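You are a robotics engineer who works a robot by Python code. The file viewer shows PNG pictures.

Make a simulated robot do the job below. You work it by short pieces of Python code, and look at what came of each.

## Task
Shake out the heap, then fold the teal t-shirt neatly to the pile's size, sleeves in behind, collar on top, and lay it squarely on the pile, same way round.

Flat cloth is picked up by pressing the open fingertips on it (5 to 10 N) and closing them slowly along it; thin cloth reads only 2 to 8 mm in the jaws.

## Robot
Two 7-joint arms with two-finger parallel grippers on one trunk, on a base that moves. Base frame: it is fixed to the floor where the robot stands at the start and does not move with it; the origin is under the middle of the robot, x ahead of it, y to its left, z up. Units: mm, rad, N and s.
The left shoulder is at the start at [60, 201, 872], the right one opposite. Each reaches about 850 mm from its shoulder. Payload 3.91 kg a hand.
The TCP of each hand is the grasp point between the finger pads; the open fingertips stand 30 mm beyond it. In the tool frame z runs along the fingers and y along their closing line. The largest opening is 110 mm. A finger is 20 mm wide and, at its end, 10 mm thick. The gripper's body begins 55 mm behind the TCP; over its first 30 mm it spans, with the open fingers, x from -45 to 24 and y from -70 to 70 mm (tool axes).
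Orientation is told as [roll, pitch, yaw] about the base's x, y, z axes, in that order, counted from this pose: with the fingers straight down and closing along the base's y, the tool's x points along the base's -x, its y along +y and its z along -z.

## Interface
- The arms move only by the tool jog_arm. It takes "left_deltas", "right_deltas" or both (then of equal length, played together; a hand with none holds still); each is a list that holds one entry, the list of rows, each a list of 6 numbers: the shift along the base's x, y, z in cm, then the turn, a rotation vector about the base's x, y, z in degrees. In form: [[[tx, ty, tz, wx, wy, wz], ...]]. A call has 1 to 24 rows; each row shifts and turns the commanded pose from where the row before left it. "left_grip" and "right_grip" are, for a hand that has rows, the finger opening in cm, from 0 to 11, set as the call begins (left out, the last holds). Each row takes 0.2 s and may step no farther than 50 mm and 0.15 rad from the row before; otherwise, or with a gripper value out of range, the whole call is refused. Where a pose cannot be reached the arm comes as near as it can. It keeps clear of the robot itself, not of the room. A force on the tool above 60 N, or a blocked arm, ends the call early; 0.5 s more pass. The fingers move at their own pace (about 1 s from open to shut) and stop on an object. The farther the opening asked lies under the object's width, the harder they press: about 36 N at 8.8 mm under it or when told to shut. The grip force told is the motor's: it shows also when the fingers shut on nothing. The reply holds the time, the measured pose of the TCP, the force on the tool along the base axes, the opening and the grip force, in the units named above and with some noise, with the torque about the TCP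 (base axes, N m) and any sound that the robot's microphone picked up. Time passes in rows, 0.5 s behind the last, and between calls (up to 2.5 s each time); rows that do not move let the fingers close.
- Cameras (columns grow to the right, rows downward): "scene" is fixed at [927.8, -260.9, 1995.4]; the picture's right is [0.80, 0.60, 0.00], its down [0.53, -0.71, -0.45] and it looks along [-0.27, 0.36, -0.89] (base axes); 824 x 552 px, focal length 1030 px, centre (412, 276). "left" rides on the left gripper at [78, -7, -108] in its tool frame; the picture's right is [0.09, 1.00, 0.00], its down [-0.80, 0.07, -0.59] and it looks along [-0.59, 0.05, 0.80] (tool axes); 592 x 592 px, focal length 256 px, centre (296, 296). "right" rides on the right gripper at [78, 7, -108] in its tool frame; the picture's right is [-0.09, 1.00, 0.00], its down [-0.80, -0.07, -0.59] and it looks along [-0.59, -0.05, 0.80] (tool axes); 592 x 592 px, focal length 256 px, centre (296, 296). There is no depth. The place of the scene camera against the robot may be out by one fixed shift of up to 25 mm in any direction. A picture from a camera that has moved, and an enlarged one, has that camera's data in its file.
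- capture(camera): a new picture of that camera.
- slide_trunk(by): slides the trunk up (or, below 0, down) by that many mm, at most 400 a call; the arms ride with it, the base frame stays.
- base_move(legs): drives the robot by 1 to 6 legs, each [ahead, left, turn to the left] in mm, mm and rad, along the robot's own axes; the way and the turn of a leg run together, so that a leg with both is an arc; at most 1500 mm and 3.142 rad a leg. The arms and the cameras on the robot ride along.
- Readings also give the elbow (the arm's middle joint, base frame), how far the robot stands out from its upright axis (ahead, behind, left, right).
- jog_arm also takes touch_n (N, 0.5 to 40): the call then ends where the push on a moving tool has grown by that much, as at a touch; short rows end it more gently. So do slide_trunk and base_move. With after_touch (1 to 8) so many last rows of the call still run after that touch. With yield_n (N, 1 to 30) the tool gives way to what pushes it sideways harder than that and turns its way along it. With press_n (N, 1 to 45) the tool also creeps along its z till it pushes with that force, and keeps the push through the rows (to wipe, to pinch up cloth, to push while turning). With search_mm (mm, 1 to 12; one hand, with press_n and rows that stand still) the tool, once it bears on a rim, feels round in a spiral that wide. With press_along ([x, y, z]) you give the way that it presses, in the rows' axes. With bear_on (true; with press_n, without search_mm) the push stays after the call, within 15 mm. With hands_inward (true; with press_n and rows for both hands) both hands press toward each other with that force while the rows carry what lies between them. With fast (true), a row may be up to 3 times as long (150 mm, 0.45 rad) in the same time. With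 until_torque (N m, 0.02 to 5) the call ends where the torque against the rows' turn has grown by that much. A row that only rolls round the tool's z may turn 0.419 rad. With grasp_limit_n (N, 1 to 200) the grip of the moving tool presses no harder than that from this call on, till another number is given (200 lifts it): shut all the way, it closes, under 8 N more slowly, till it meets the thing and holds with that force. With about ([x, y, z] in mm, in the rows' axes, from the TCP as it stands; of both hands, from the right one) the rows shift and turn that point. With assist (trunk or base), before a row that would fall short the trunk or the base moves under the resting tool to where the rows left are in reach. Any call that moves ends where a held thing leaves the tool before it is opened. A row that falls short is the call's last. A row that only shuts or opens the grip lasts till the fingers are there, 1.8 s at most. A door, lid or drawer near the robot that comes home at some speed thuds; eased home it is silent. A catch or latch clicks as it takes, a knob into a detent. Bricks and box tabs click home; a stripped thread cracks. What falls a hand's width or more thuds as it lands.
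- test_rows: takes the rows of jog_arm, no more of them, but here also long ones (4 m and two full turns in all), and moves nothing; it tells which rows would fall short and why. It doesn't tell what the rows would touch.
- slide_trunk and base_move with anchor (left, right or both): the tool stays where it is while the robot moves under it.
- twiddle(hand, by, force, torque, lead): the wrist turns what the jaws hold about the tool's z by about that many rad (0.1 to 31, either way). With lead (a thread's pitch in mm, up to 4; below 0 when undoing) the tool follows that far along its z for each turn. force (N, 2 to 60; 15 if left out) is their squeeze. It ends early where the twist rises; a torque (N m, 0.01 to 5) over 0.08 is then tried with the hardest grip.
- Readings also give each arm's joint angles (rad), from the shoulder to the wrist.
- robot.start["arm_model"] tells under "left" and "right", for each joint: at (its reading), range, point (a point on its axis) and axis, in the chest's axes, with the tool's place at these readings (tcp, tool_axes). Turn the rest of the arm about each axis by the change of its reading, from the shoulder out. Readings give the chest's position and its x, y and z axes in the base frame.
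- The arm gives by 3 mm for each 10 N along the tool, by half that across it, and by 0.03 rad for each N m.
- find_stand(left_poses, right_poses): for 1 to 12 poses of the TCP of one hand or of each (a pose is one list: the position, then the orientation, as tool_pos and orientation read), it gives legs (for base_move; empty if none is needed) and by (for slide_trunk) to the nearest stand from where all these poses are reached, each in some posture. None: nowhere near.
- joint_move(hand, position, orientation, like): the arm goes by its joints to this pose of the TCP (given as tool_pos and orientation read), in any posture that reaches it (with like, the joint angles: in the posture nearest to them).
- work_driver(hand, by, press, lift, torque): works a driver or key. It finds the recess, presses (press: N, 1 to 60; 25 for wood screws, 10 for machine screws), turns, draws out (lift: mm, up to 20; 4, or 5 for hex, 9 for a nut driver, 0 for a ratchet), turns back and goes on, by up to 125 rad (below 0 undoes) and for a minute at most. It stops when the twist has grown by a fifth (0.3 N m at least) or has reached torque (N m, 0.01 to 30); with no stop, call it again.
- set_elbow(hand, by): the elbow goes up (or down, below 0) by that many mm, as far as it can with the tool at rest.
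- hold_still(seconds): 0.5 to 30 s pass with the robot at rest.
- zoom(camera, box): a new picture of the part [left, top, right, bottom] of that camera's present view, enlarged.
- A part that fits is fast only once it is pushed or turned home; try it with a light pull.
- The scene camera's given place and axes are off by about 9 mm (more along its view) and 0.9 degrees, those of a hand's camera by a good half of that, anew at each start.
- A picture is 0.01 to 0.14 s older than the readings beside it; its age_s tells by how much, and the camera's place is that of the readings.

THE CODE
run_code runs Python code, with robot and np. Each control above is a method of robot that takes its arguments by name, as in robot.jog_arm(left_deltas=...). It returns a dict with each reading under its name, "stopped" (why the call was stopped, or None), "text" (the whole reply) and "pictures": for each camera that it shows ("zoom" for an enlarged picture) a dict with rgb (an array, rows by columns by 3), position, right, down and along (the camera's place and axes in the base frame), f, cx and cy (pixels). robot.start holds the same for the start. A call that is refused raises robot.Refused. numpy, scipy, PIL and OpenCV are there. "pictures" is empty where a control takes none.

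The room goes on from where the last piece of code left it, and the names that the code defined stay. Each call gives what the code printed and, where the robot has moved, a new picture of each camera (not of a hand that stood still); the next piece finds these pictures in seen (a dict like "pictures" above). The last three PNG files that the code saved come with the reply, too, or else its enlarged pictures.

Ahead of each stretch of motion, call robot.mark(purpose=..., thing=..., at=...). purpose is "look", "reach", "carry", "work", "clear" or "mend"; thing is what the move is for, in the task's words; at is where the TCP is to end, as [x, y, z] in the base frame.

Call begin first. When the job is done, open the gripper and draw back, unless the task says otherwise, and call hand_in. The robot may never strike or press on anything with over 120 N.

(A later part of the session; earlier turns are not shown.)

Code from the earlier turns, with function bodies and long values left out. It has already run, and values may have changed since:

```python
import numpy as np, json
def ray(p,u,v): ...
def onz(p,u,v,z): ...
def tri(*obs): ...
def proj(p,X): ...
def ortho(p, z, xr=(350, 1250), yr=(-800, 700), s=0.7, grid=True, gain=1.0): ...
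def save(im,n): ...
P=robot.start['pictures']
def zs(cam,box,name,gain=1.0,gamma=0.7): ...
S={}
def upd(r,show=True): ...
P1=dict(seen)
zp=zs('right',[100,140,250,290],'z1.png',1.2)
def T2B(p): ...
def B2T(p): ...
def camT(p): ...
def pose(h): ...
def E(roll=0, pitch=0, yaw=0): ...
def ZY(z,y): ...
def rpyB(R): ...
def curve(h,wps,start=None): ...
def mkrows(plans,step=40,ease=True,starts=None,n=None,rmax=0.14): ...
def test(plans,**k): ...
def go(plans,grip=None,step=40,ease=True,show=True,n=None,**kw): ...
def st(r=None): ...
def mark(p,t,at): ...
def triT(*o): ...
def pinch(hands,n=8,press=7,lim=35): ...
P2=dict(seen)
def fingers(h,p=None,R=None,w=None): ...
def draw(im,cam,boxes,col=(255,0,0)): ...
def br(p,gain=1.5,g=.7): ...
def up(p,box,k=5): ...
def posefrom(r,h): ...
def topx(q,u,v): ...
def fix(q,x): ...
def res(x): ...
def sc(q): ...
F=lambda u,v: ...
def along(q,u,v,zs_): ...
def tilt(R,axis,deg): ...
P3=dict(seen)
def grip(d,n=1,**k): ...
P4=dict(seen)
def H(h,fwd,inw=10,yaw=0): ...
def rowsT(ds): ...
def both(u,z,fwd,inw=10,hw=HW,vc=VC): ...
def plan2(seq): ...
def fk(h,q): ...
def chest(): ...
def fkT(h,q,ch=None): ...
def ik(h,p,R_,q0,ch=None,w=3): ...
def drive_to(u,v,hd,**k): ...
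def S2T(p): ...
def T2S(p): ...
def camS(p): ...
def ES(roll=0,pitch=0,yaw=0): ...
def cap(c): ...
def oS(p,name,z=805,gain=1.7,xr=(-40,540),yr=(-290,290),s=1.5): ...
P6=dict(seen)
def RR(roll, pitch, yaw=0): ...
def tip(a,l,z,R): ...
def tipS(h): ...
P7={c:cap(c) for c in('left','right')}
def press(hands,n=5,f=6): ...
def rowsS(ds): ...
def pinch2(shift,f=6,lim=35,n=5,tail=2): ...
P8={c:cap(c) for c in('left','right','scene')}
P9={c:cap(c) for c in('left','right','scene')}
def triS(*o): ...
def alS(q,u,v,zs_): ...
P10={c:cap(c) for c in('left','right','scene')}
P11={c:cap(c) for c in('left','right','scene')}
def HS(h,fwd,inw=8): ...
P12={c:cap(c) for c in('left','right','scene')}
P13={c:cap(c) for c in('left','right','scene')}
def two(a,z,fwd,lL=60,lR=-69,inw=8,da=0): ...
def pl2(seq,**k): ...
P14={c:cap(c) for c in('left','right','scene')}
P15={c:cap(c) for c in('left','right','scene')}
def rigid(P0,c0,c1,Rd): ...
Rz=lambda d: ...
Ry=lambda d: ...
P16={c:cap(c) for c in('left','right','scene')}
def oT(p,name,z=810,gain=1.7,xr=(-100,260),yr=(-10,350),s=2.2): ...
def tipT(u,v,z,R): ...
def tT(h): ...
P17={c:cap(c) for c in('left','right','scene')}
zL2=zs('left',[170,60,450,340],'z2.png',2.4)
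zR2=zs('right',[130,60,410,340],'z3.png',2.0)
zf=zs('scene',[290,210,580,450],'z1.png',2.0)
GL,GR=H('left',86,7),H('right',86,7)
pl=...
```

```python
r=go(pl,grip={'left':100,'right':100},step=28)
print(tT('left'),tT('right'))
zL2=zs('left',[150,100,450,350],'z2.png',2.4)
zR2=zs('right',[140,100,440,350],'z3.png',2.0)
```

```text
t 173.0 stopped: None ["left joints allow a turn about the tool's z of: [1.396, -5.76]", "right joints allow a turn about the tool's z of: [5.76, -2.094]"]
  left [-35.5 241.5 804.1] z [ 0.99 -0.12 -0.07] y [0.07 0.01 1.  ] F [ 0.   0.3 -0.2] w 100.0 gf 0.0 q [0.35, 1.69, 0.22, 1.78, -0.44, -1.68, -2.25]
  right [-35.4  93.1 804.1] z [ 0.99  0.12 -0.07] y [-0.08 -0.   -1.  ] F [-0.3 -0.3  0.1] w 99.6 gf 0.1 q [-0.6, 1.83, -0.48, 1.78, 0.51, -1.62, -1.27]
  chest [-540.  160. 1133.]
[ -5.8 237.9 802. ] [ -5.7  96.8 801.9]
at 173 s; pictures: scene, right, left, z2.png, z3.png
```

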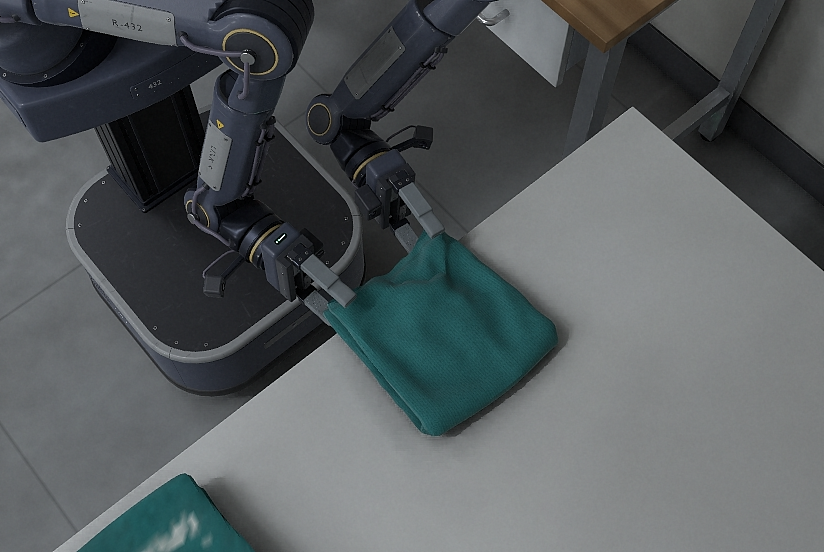

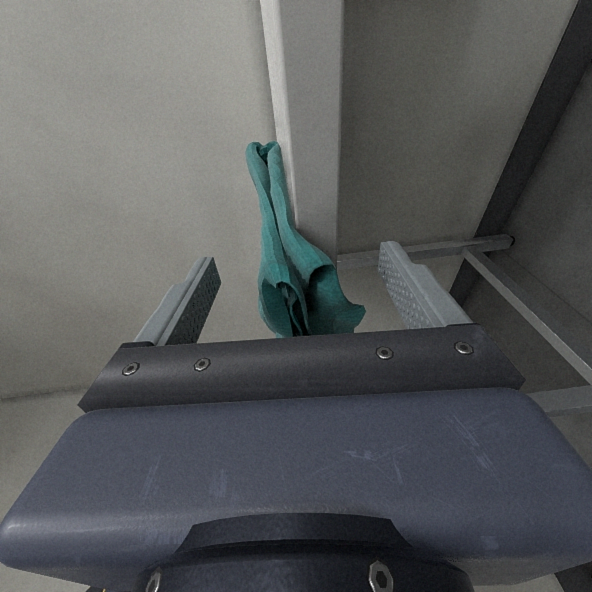

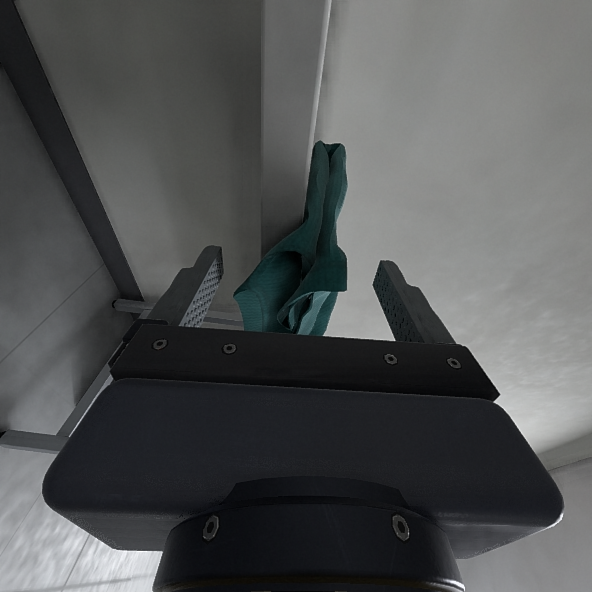

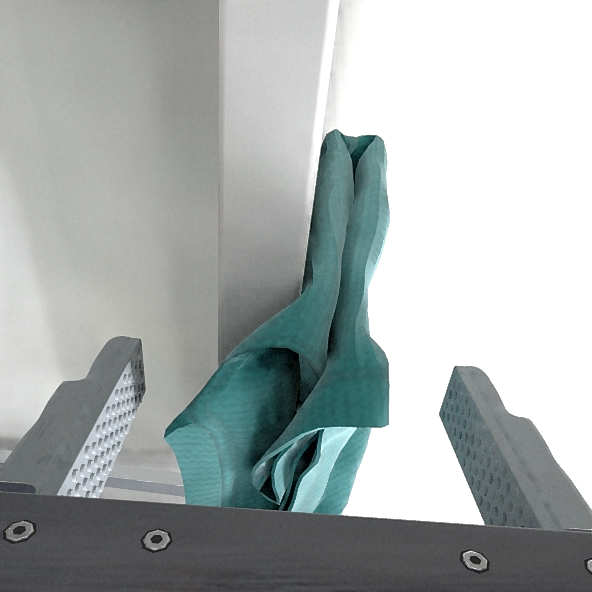

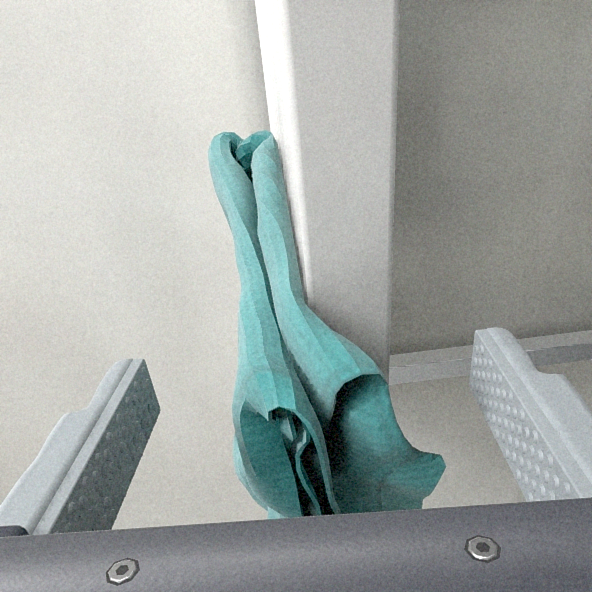

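```python
r=grip({'left':0,'right':0},n=6,grasp_limit_n=200)
zL2=zs('left',[200,120,420,340],'z2.png',2.4)
zR2=zs('right',[190,120,410,340],'z3.png',2.0)
zf=zs('scene',[290,190,580,450],'z1.png',2.0)
```

```text
t 176.4 stopped: None ["left joints allow a turn about the tool's z of: [1.396, -5.76]", "right joints allow a turn about the tool's z of: [5.76, -2.094]"]
  left [-35.4 241.2 804.7] z [ 0.99 -0.12 -0.06] y [0.06 0.   1.  ] F [0.7 0.7 3.7] w 7.0 gf 24.8 q [0.35, 1.7, 0.22, 1.78, -0.44, -1.69, -2.25]
  right [-35.   93.3 805.4] z [ 0.99  0.12 -0.06] y [-0.06 -0.   -1.  ] F [-0.2 -0.2  4.6] w 7.6 gf 22.6 q [-0.6, 1.83, -0.48, 1.77, 0.52, -1.64, -1.27]
  chest [-540.  160. 1133.]
at 176 s; pictures: scene, right, left, z2.png, z3.png, z1.png
```

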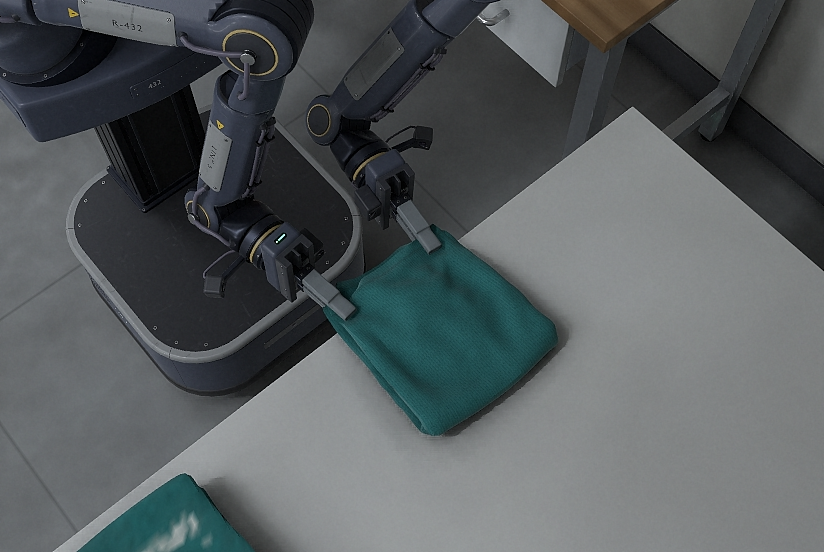

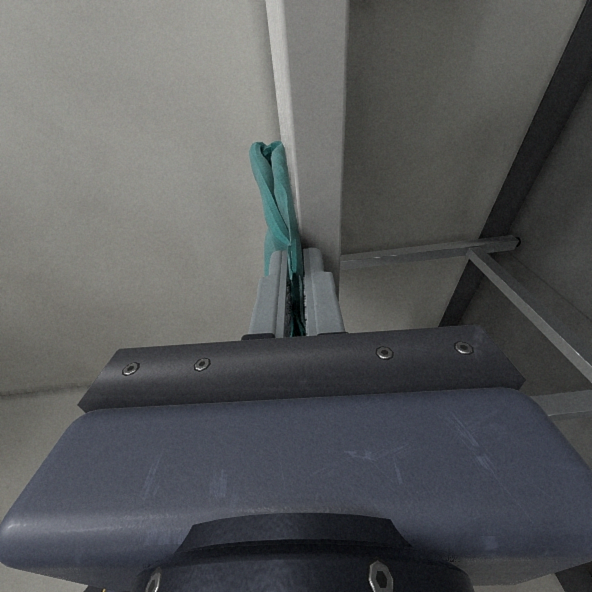

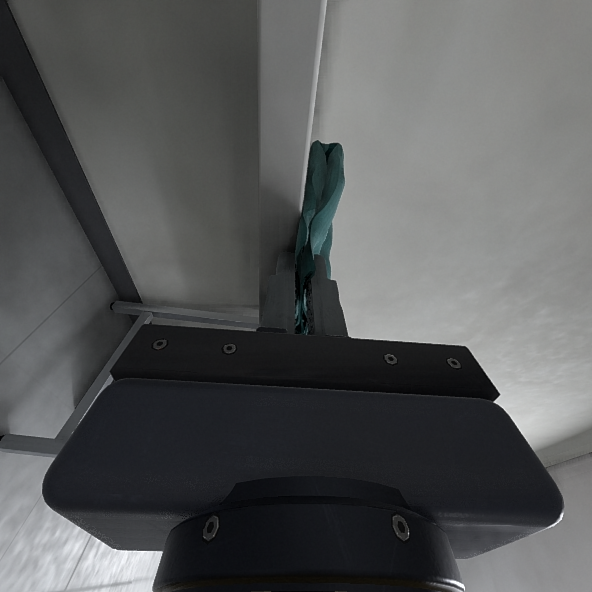

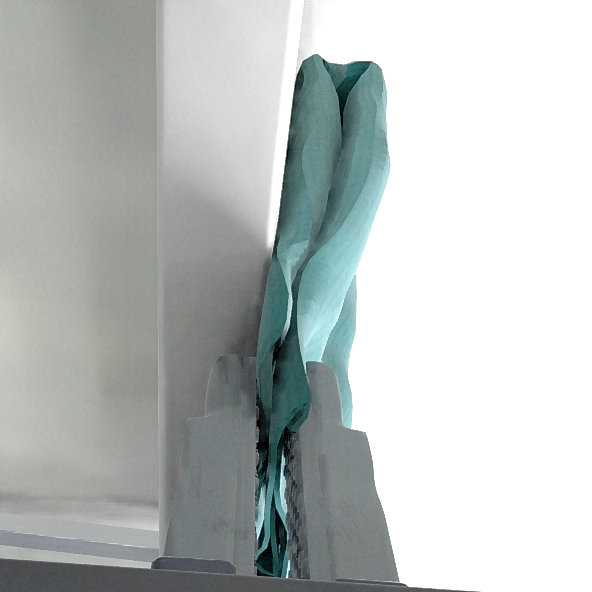

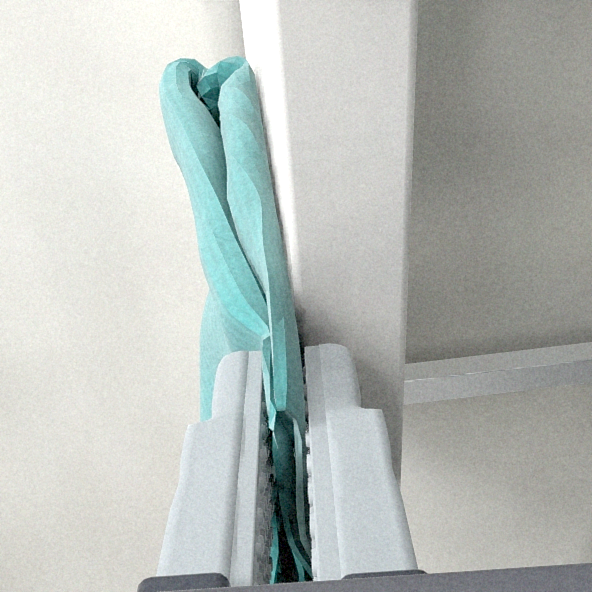

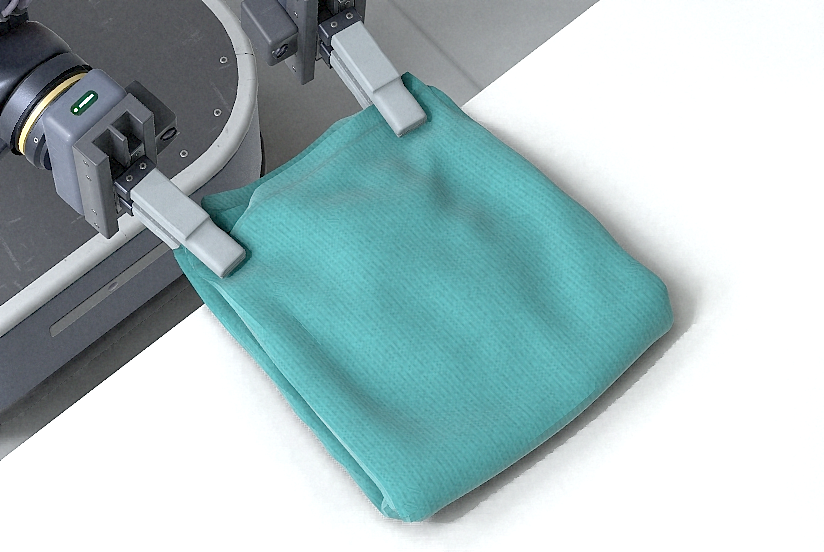

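```python
s_=sc(seen['scene'])
print([along(s_,*a,(240,))[0] for a in[(68,238),(120,320),(190,360),(290,305),(362,235),(300,150)]])
print('cabinet',triT((P2['left'],170,215),(P['right'],0,316)),along(P['right'],42,284,(800,900,930)),along(P1['right'],48,232,(800,900,930)),triT((P['right'],0,220),(P1['right'],0,140)))
cur={h:pose(h) for h in('left','right')}
c0=(tT('left')+tT('right'))/2;print(c0)
G0=dict(cur);C0=c0.copy()
def pk(u,v,z,th,yaw=0):
    # th: fingers' tilt ahead of straight down, degrees (86 at the grip)
    return rigid(G0,C0,(u,v,z),Rz(yaw)@Ry(86-th))
def plk(seq):
    g=[pk(*s) for s in seq];return {h:[x[h] for x in g] for h in('left','right')}
vc=c0[1]
liftseq=[(-4,vc,840,74),(4,vc,920,46),(-8,vc,1010,20),(-90,vc-8,1082,4),(-235,vc-20,1092,0)]
test(plk(liftseq),step=30)
```

```text
[[-696.0, -70.0, 240.0], [-488.0, -91.0, 240.0], [-340.0, -39.0, 240.0], [-309.0, 165.0, 240.0], [-335.0, 360.0, 240.0], [-565.0, 389.0, 240.0]]
cabinet (array([  79.8, -526.3,  980.9]), array([51.8, 51.8])) [[97.0, -604.0, 800.0], [17.0, -494.0, 900.0], [-8.0, -461.0, 930.0]] [[169.0, -612.0, 800.0], [138.0, -507.0, 900.0], [128.0, -476.0, 930.0]] (array([ -20.6, -614.9,  782.9]), array([12.2, 12.2]))
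[ -5.45 167.35 803.3 ]
22 rows; every row is in reach
at 176 s; pictures: scene
```

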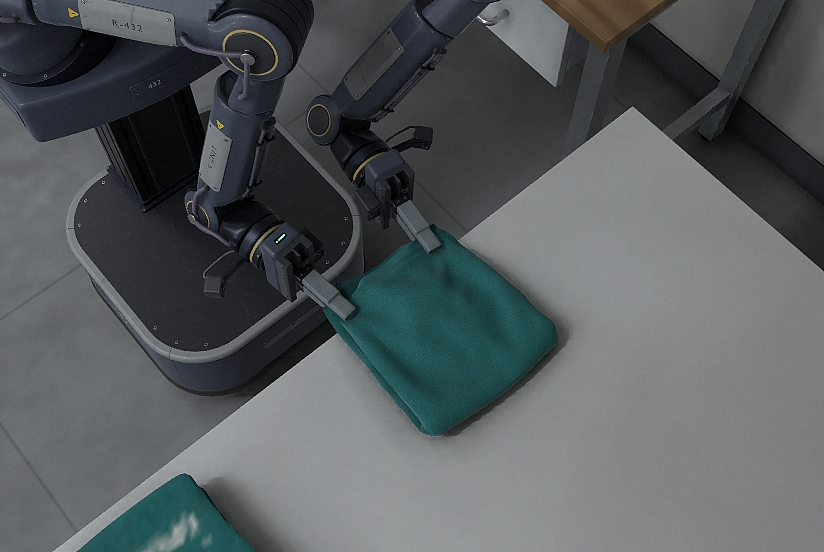

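```python
liftseq=[(-4,vc,840,74),(4,vc,920,46),(-8,vc,1010,20),(-95,vc-18,1082,4),(-250,vc-56,1092,0)]
pl=plk(liftseq);test(pl,step=30)
mark('carry','folded teal t-shirt to the pile',(215,-196,885))
r=go(pl,step=30)
print(tT('left'),tT('right'))
```

```text
22 rows; every row is in reach
t 182.9 stopped: None ["left joints allow a turn about the tool's z of: [2.094, -0.873]", "right joints allow a turn about the tool's z of: [3.84, -1.92]"]
  left [-251.3  185.1 1121.8] z [ 0.   -0.12 -0.99] y [1. 0. 0.] F [-0.2  0.3 -0.8] w 6.9 gf 24.7 q [-1.75, 0.49, -1.26, 2.06, 0.31, 1.06, -1.24]
  right [-250.1   36.5 1119.9] z [ 0.    0.12 -0.99] y [-1.  0. -0.] F [-0.2  0.6 -0.2] w 7.5 gf 22.1 q [-1.04, 0.0, -0.57, 2.17, -0.23, 1.08, -0.98]
  chest [-541.  159. 1132.]
[-251.2  181.4 1092. ] [-250.    40.  1090.1]
at 183 s; pictures: scene, right, left
```

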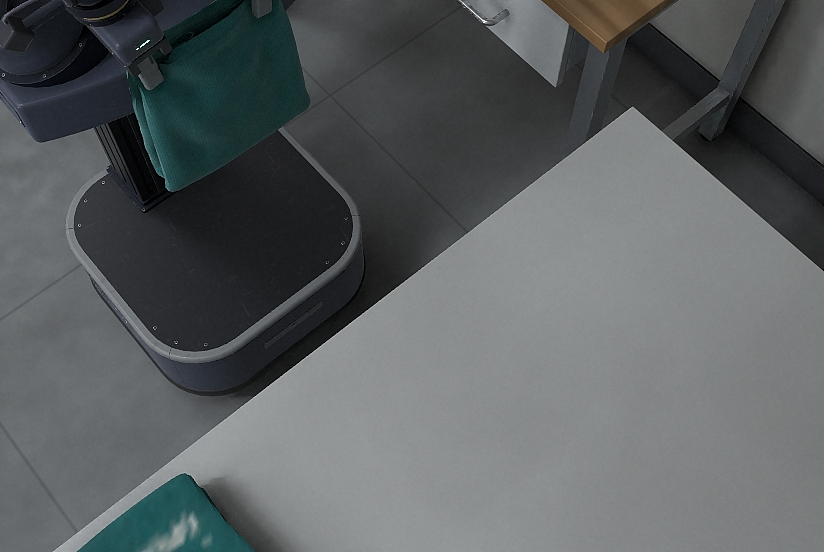

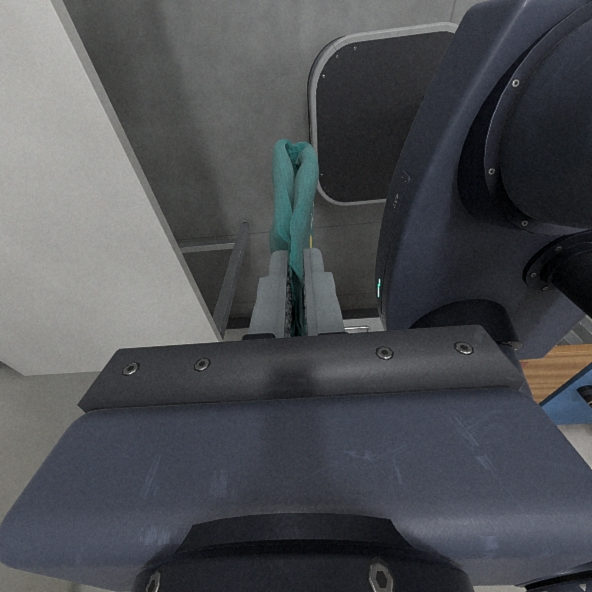

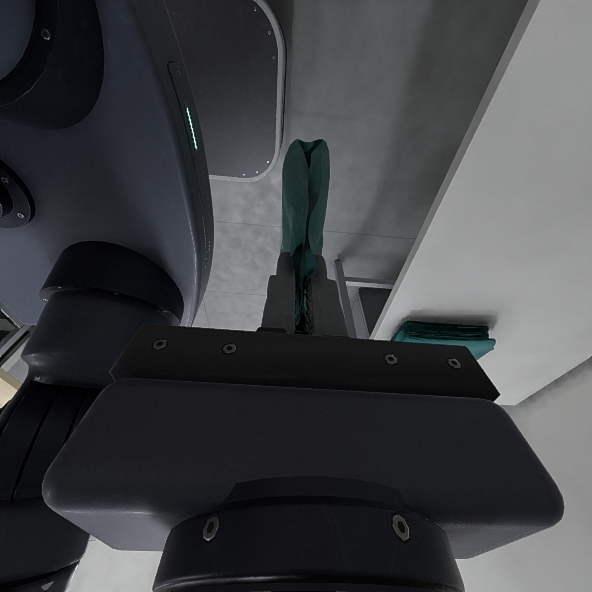

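```python
s_=sc(seen['scene'])
print('right corner',triT((s_,172,190),(seen['right'],294,140)),'left corner',triT((s_,308,106),(seen['left'],311,140)))
print('elbows',np.round(B2T(S['left_elbow'])),np.round(B2T(S['right_elbow'])),S['stands out'])
r=drive_to(-232,-212,0)
print(tT('left'),tT('right'))
P18={c:cap(c) for c in('left','right','scene')}
oT(P18['left'],'o1.png',z=843,xr=(-20,340),yr=(-450,-90),s=2.2,gain=2.2)
oT(P18['right'],'o2.png',z=843,xr=(-20,340),yr=(-450,-90),s=2.2,gain=1.8)
```

```text
right corner (array([-252.2,   17.9,  881.8]), array([0.3, 0.3])) left corner (array([-235.6,  212.6,  899.2]), array([6.2, 6.2]))
elbows [-511.  316. 1466.] [-481. -157. 1451.] [350.0, 290.0, 290.0, 390.0]
leg [ 3.08728e+02 -3.71065e+02 -2.00000e-03]
t 186.4 stopped: None []
  left [  49.7 -187.3 1121.6] z [ 0.   -0.12 -0.99] y [ 1.   -0.01  0.  ] F [ 0.6 -0.3 -1. ] w 6.9 gf 24.3 q [-1.75, 0.49, -1.27, 2.06, 0.3, 1.06, -1.25]
  right [  49.1 -336.4 1120.1] z [ 0.    0.12 -0.99] y [-1.    0.01 -0.  ] F [-0.2  0.6 -0.3] w 7.5 gf 22.6 q [-1.04, 0.0, -0.57, 2.17, -0.23, 1.08, -0.98]
  chest [-240. -212. 1132.]
heading -0.4
[  49.7 -191.1 1091.8] [  49.2 -332.8 1090.3]
at 187 s; pictures: scene, right, left, o1.png, o2.png
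```

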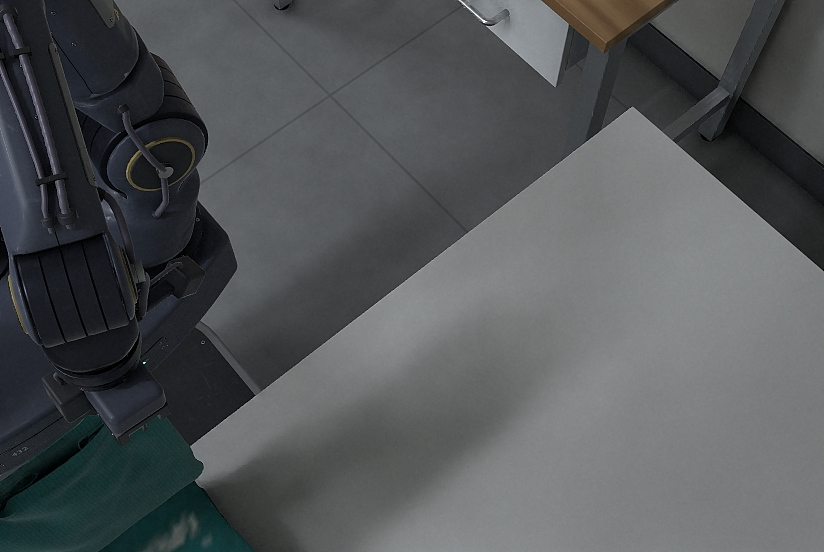

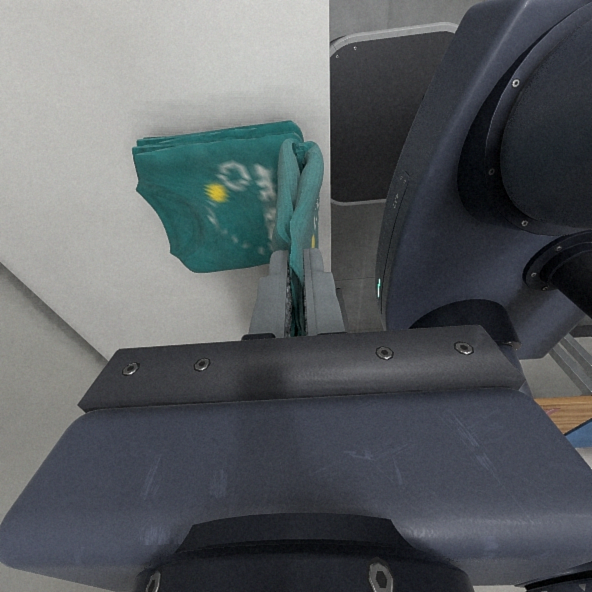

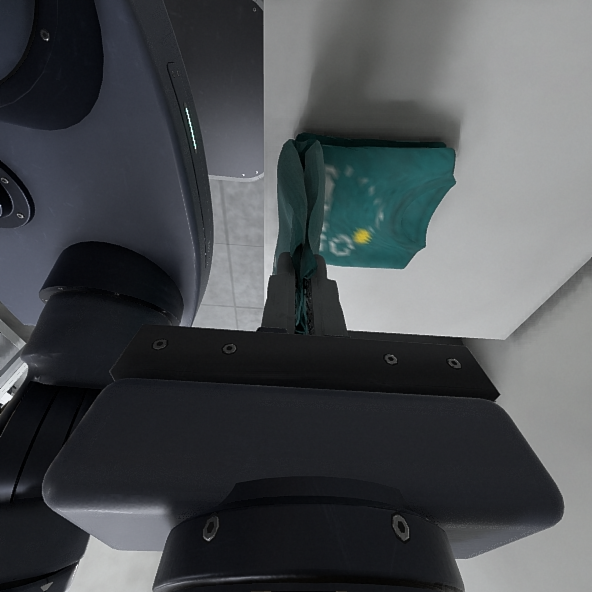

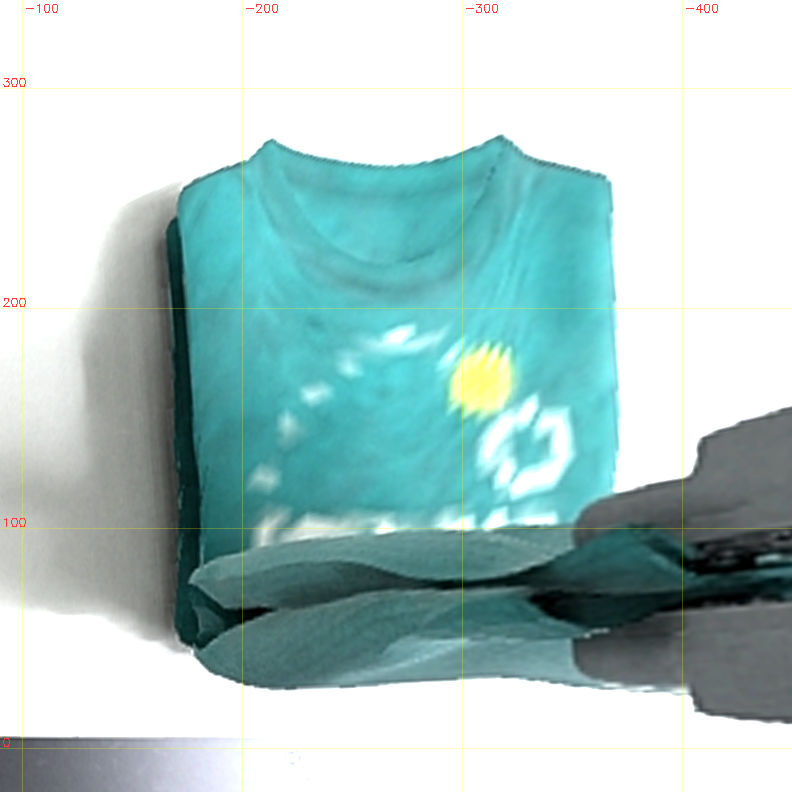

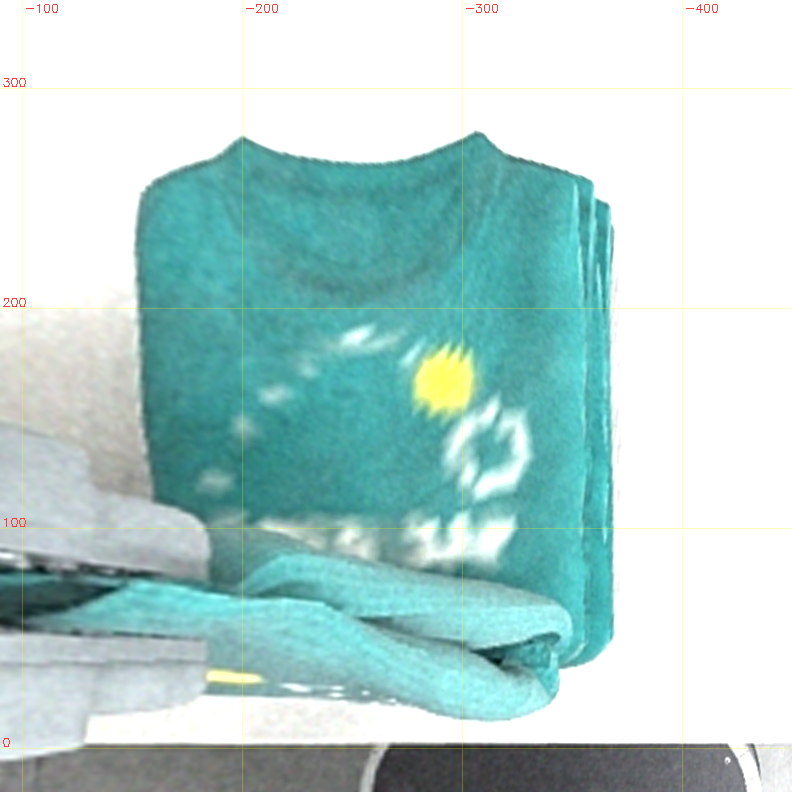

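```python
sets={'P':P,'P1':P1,'P2':P2,'P3':P3,'P4':P4,'P6':P6,'P7':P7,'P8':P8,'P9':P9,'P10':P10,'P11':P11,'P12':P12,'P13':P13,'P14':P14,'P15':P15,'P16':P16,'P17':P17,'P18':P18}
obs=[]
guess=T2B([168,-300,855])
for n,s_ in sets.items():
    for h in('left','right'):
        if h not in s_: continue
        p=s_[h];uv,d=proj(p,guess)
        if d<=0 or not(8<uv[0]<584 and 8<uv[1]<340): continue
        im=p['rgb'].astype(float);m=((im[...,0]-im[...,2])>35)&((im[...,1]-im[...,2])>35)&(abs(im[...,0]-im[...,1])<45)
        yy,xx=np.nonzero(m);k=(abs(xx-uv[0])<22)&(abs(yy-uv[1])<22)
        if k.sum()>6: obs.append((n,h,p,xx[k].mean()+.5,yy[k].mean()+.5));print(n,h,k.sum(),np.round(obs[-1][3:],1),np.round(B2T(p['position'])))
print(triT(*[(o[2],o[3],o[4]) for o in obs]))
print(triT(*[(o[2],o[3],o[4]) for o in obs if o[1]=='right']))
zl_=zs('left',[280,110,480,310],'z2.png',2.2)
zr_=zs('right',[120,100,330,310],'z3.png',1.8)
```

```text
P1 right 103 [164.4 226.4] [ -18.    4. 1388.]
P2 left 16 [205.  151.3] [  -4.  480. 1133.]
P3 left 32 [249.   77.5] [  96.  498. 1205.]
P3 right 222 [569.8  78.6] [ 233.   90. 1501.]
P11 left 31 [ 52.7 144.1] [ 63. 261. 940.]
P18 left 153 [362.  236.5] [  44.  -97. 1220.]
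P18 right 246 [216.9 192.6] [  42. -427. 1218.]
(array([ 166.3, -297.9,  856.5]), array([ 4.9,  9.4, 12.4,  4.2,  9.9,  5.4,  4.2]))
(array([ 163.2, -296.7,  852.9]), array([1.2, 1. , 0.4]))
at 187 s; pictures: z2.png, z3.png
```

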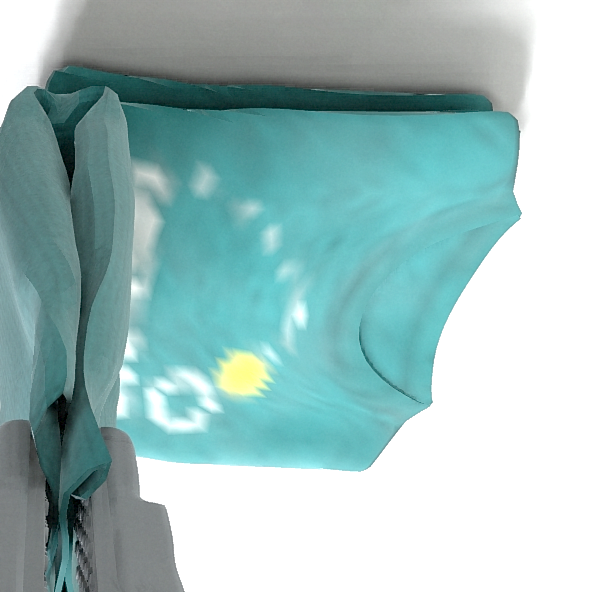

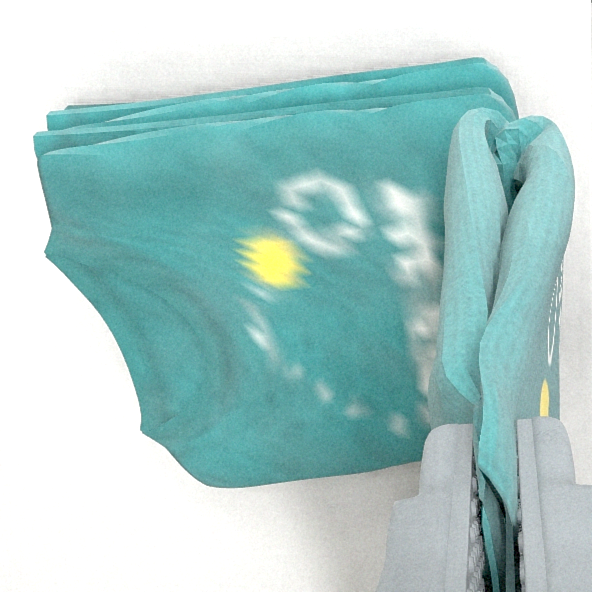

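```python
for n,a,b in[('tipR',(312,518),(46,256)),('tipL',(481,501),(141,432)),('farR',(220,495),(40,155)),('farL',(533,462),(200,485))]:
    print(n,triT((zp,*a),(zr_,*b)))
for n,a in dict(nl=(410,58),nm=(230,62),nr=(40,112),ml=(455,260),mr=(125,300)).items(): print(n,along(zp,*a,(845,851)))
print('near-left by scene',along(sc(P1['scene']),186,474,(845,851)))
print('right side from here',along(zr_,480,108,(845,851)),along(zr_,250,130,(845,851)),'bottom',along(zr_,480,58,(805,)),along(zr_,65,108,(805,)))
print('hang right corner',triT((zr_,500,120),(zr_,500,120)) if 0 else along(zr_,503,125,(890,900)),'left',along(zl_,70,92,(890,900)))
```

```text
tipR (array([ 277. , -308.7,  848.8]), array([0.1, 0.1]))
tipL (array([ 275.4, -202.2,  847.5]), array([0.4, 0.4]))
farR (array([ 252.4, -354.1,  855.3]), array([0.3, 0.3]))
farL (array([ 251. , -163.2,  852.2]), array([1.7, 1.7]))
nl [[37.0, -174.0, 845.0], [37.0, -172.0, 851.0]]
nm [[31.0, -260.0, 845.0], [31.0, -257.0, 851.0]]
nr [[44.0, -361.0, 845.0], [43.0, -357.0, 851.0]]
ml [[132.0, -179.0, 845.0], [130.0, -177.0, 851.0]]
mr [[137.0, -363.0, 845.0], [135.0, -359.0, 851.0]]
near-left by scene [[39.0, -175.0, 845.0], [41.0, -175.0, 851.0]]
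right side from here [[53.0, -351.0, 845.0], [53.0, -352.0, 851.0]] [[158.0, -352.0, 845.0], [156.0, -353.0, 851.0]] bottom [[52.0, -363.0, 805.0]] [[258.0, -363.0, 805.0]]
hang right corner [[43.0, -353.0, 890.0], [43.0, -355.0, 900.0]] left [[55.0, -169.0, 890.0], [54.0, -167.0, 900.0]]
at 187 s; pictures: none, as the robot has not moved
```

```python
lay=[(36,-265,1062,0,0.8),(56,-265,1044,-6,1.2),(120,-264,1012,-20,1.5),(175,-262,960,-33,1.5),(212,-261,905,-43,1.5),(226,-260.5,876,-47,1.5)]
test(plk(lay+[(262,-260,915,-44,1.5),(275,-260,990,-20,1.5)]),step=24)
```

```text
22 rows; every row is in reach
at 187 s; pictures: scene
```

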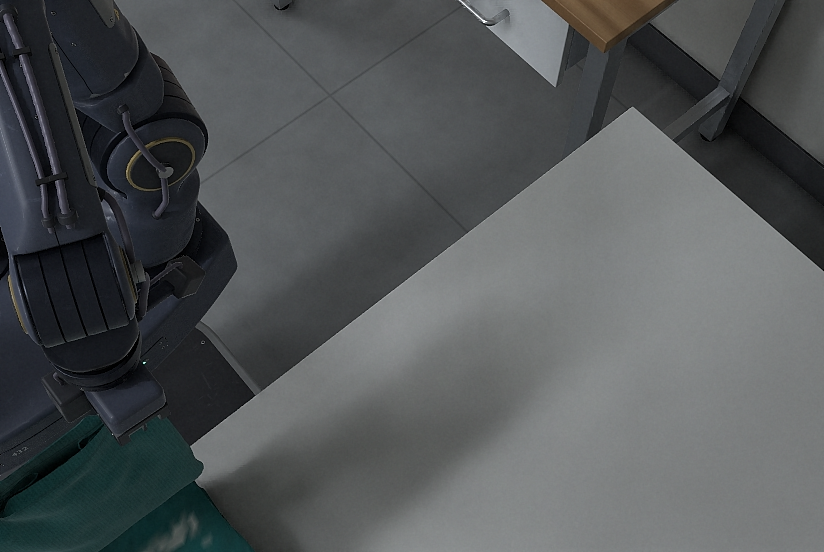

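```python
mark('carry','folded teal t-shirt onto the pile',pk(*lay[-1])['left'][0])
r=go(plk(lay[:4]),step=20)
print(tT('left'),tT('right'))
zl_=zs('left',[100,90,400,390],'z2.png',2.2)
zr_=zs('right',[200,90,500,390],'z3.png',1.8)
zf=zs('scene',[60,420,280,552],'z1.png',2.0)
```

```text
t 190.0 stopped: None ["left joints allow a turn about the tool's z of: [2.618, -4.887]", "right joints allow a turn about the tool's z of: [1.745, -2.443]"]
  left [ 189.4 -188.1  985. ] z [-0.53 -0.13 -0.84] y [ 0.84  0.02 -0.53] F [ 0.3  0.2 -0.4] w 6.9 gf 24.7 q [-0.75, 1.12, -0.78, 1.4, 0.58, 1.5, -1.55]
  right [ 193.6 -336.   984.1] z [-0.54  0.11 -0.84] y [-0.84 -0.03  0.54] F [ 0.1  0.1 -0.1] w 7.5 gf 22.0 q [-0.44, 0.94, -0.5, 1.45, 0.21, 1.43, -1.56]
  chest [-238. -212. 1132.]
[ 173.6 -192.1  959.8] [ 177.5 -332.7  959. ]
at 190 s; pictures: scene, right, left, z2.png, z3.png, z1.png
```

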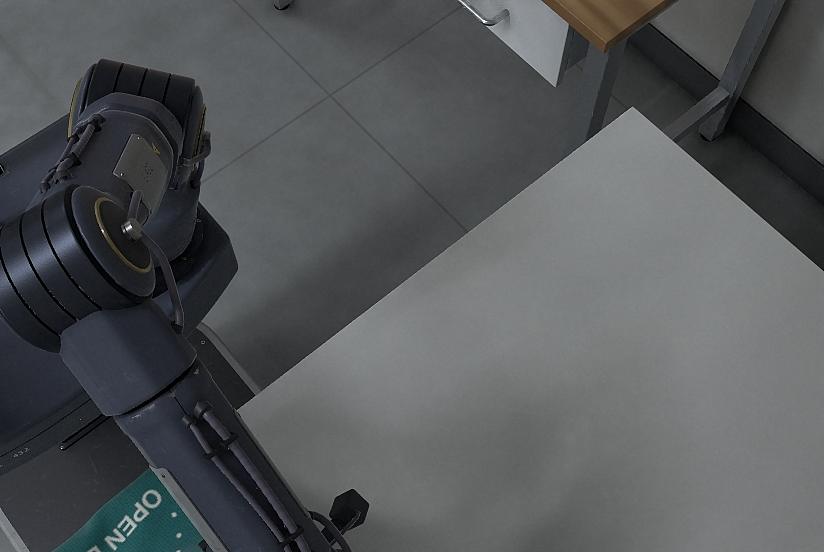

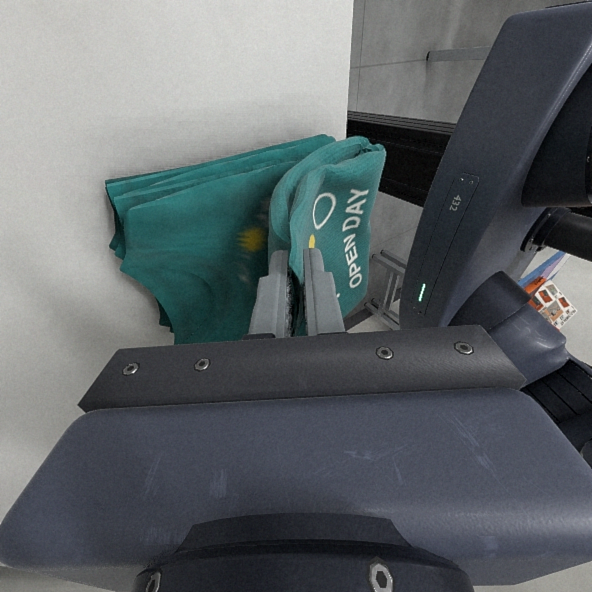

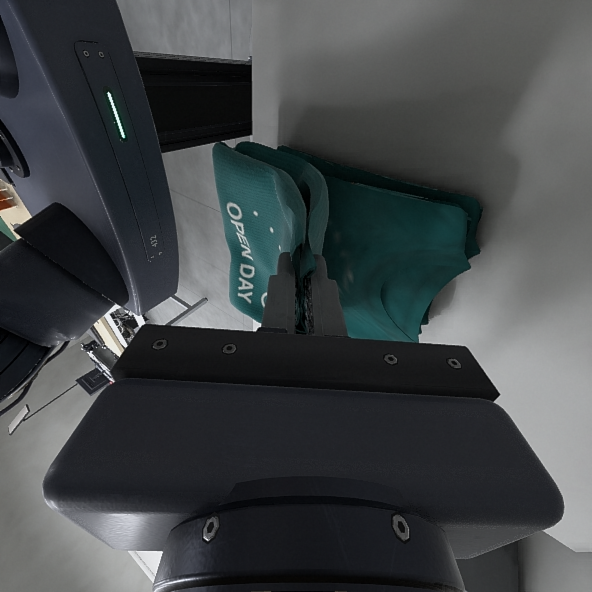

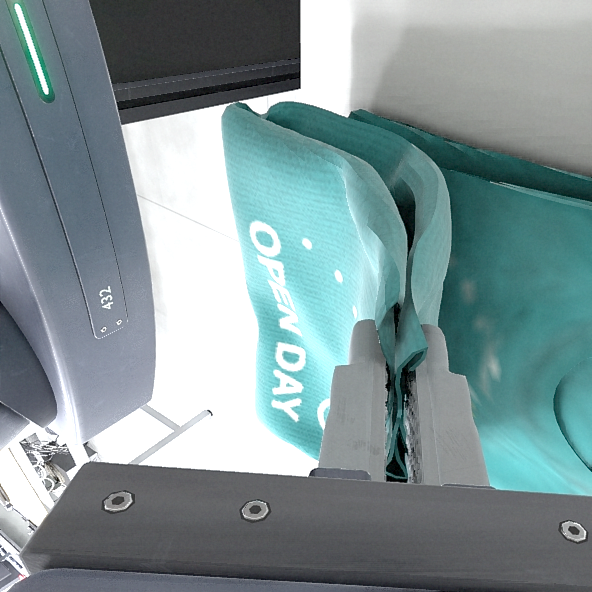

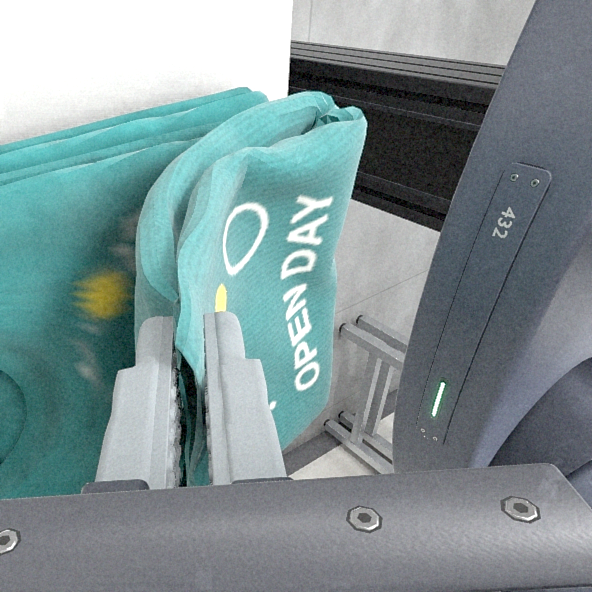

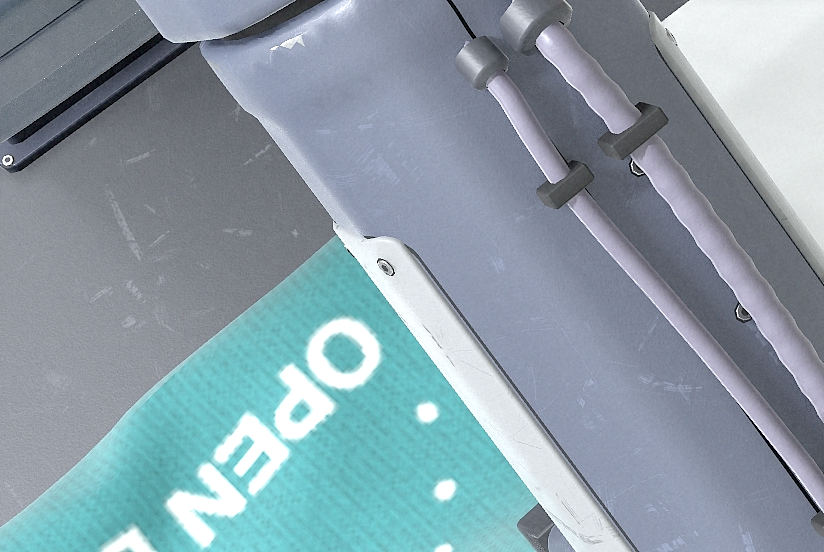

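```python
print('R fold corner',along(zr_,352,109,(865,875,885)),'L fold corner',along(zl_,230,105,(865,875,885)))
print('fold edge by scene',along(sc(zf),335,238,(870,880)),along(sc(zf),5,520,(870,880)))
print('O',triT((zl_,264,238),(sc(zf),343,353)),'D',triT((zl_,287,355),(zr_,300,262)))
print('R corner',triT((zr_,360,115),(zl_,257,420)),'L corner',triT((zl_,226,108),(zr_,329,392)))
print('pile tipR',along(seen['right'],121,268,(848.8,)),'tipL',along(seen['left'],470,267,(847.5,)))
```

```text
R fold corner [[13.0, -355.0, 865.0], [24.0, -359.0, 875.0], [35.0, -362.0, 885.0]] L fold corner [[12.0, -175.0, 865.0], [23.0, -171.0, 875.0], [33.0, -168.0, 885.0]]
fold edge by scene [[16.0, -202.0, 870.0], [20.0, -202.0, 880.0]] [[23.0, -319.0, 870.0], [26.0, -318.0, 880.0]]
O (array([  55.5, -220.5,  893.4]), array([2.1, 2.1])) D (array([  65.5, -296.3,  889.4]), array([0.9, 0.9]))
R corner (array([  42.9, -362.6,  896.7]), array([0., 0.])) L corner (array([  18.1, -173.2,  879.1]), array([4., 4.]))
pile tipR [[276.0, -310.0, 849.0]] tipL [[272.0, -210.0, 848.0]]
at 190 s; pictures: none, as the robot has not moved
```

```python
r=go(plk([(212,-261,908,-43,1.5),(229,-260.5,877,-47,1.5)]),step=16)
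print(tT('left'),tT('right'))
P19={c:cap(c) for c in('left','right','scene')}
zf=zs('scene',[60,420,280,552],'z1.png',2.0)
oT(P19['left'],'o1.png',z=870,xr=(-20,340),yr=(-450,-90),s=2.2,gain=2.2)
oT(P19['right'],'o2.png',z=870,xr=(-20,340),yr=(-450,-90),s=2.2,gain=1.8)
```

```text
t 192.2 stopped: None ["left joints allow a turn about the tool's z of: [1.745, -4.538]", "right joints allow a turn about the tool's z of: [4.712, -1.745]"]
  left [ 247.9 -185.9  898.4] z [-0.72 -0.14 -0.68] y [ 0.69  0.02 -0.73] F [-0.3 -0.4  0.9] w 6.9 gf 24.5 q [-0.43, 1.5, -0.69, 0.81, 0.62, 1.82, -1.44]
  right [ 252.1 -333.8  897.7] z [-0.72  0.1  -0.68] y [-0.69 -0.02  0.73] F [-0.4  0.2  0.8] w 7.5 gf 22.4 q [-0.22, 1.38, -0.43, 0.86, 0.24, 1.77, -1.52]
  chest [-238. -212. 1133.]
[ 226.3 -189.9  877.9] [ 230.4 -330.6  877.2]
at 193 s; pictures: scene, right, left, z1.png, o1.png, o2.png
```

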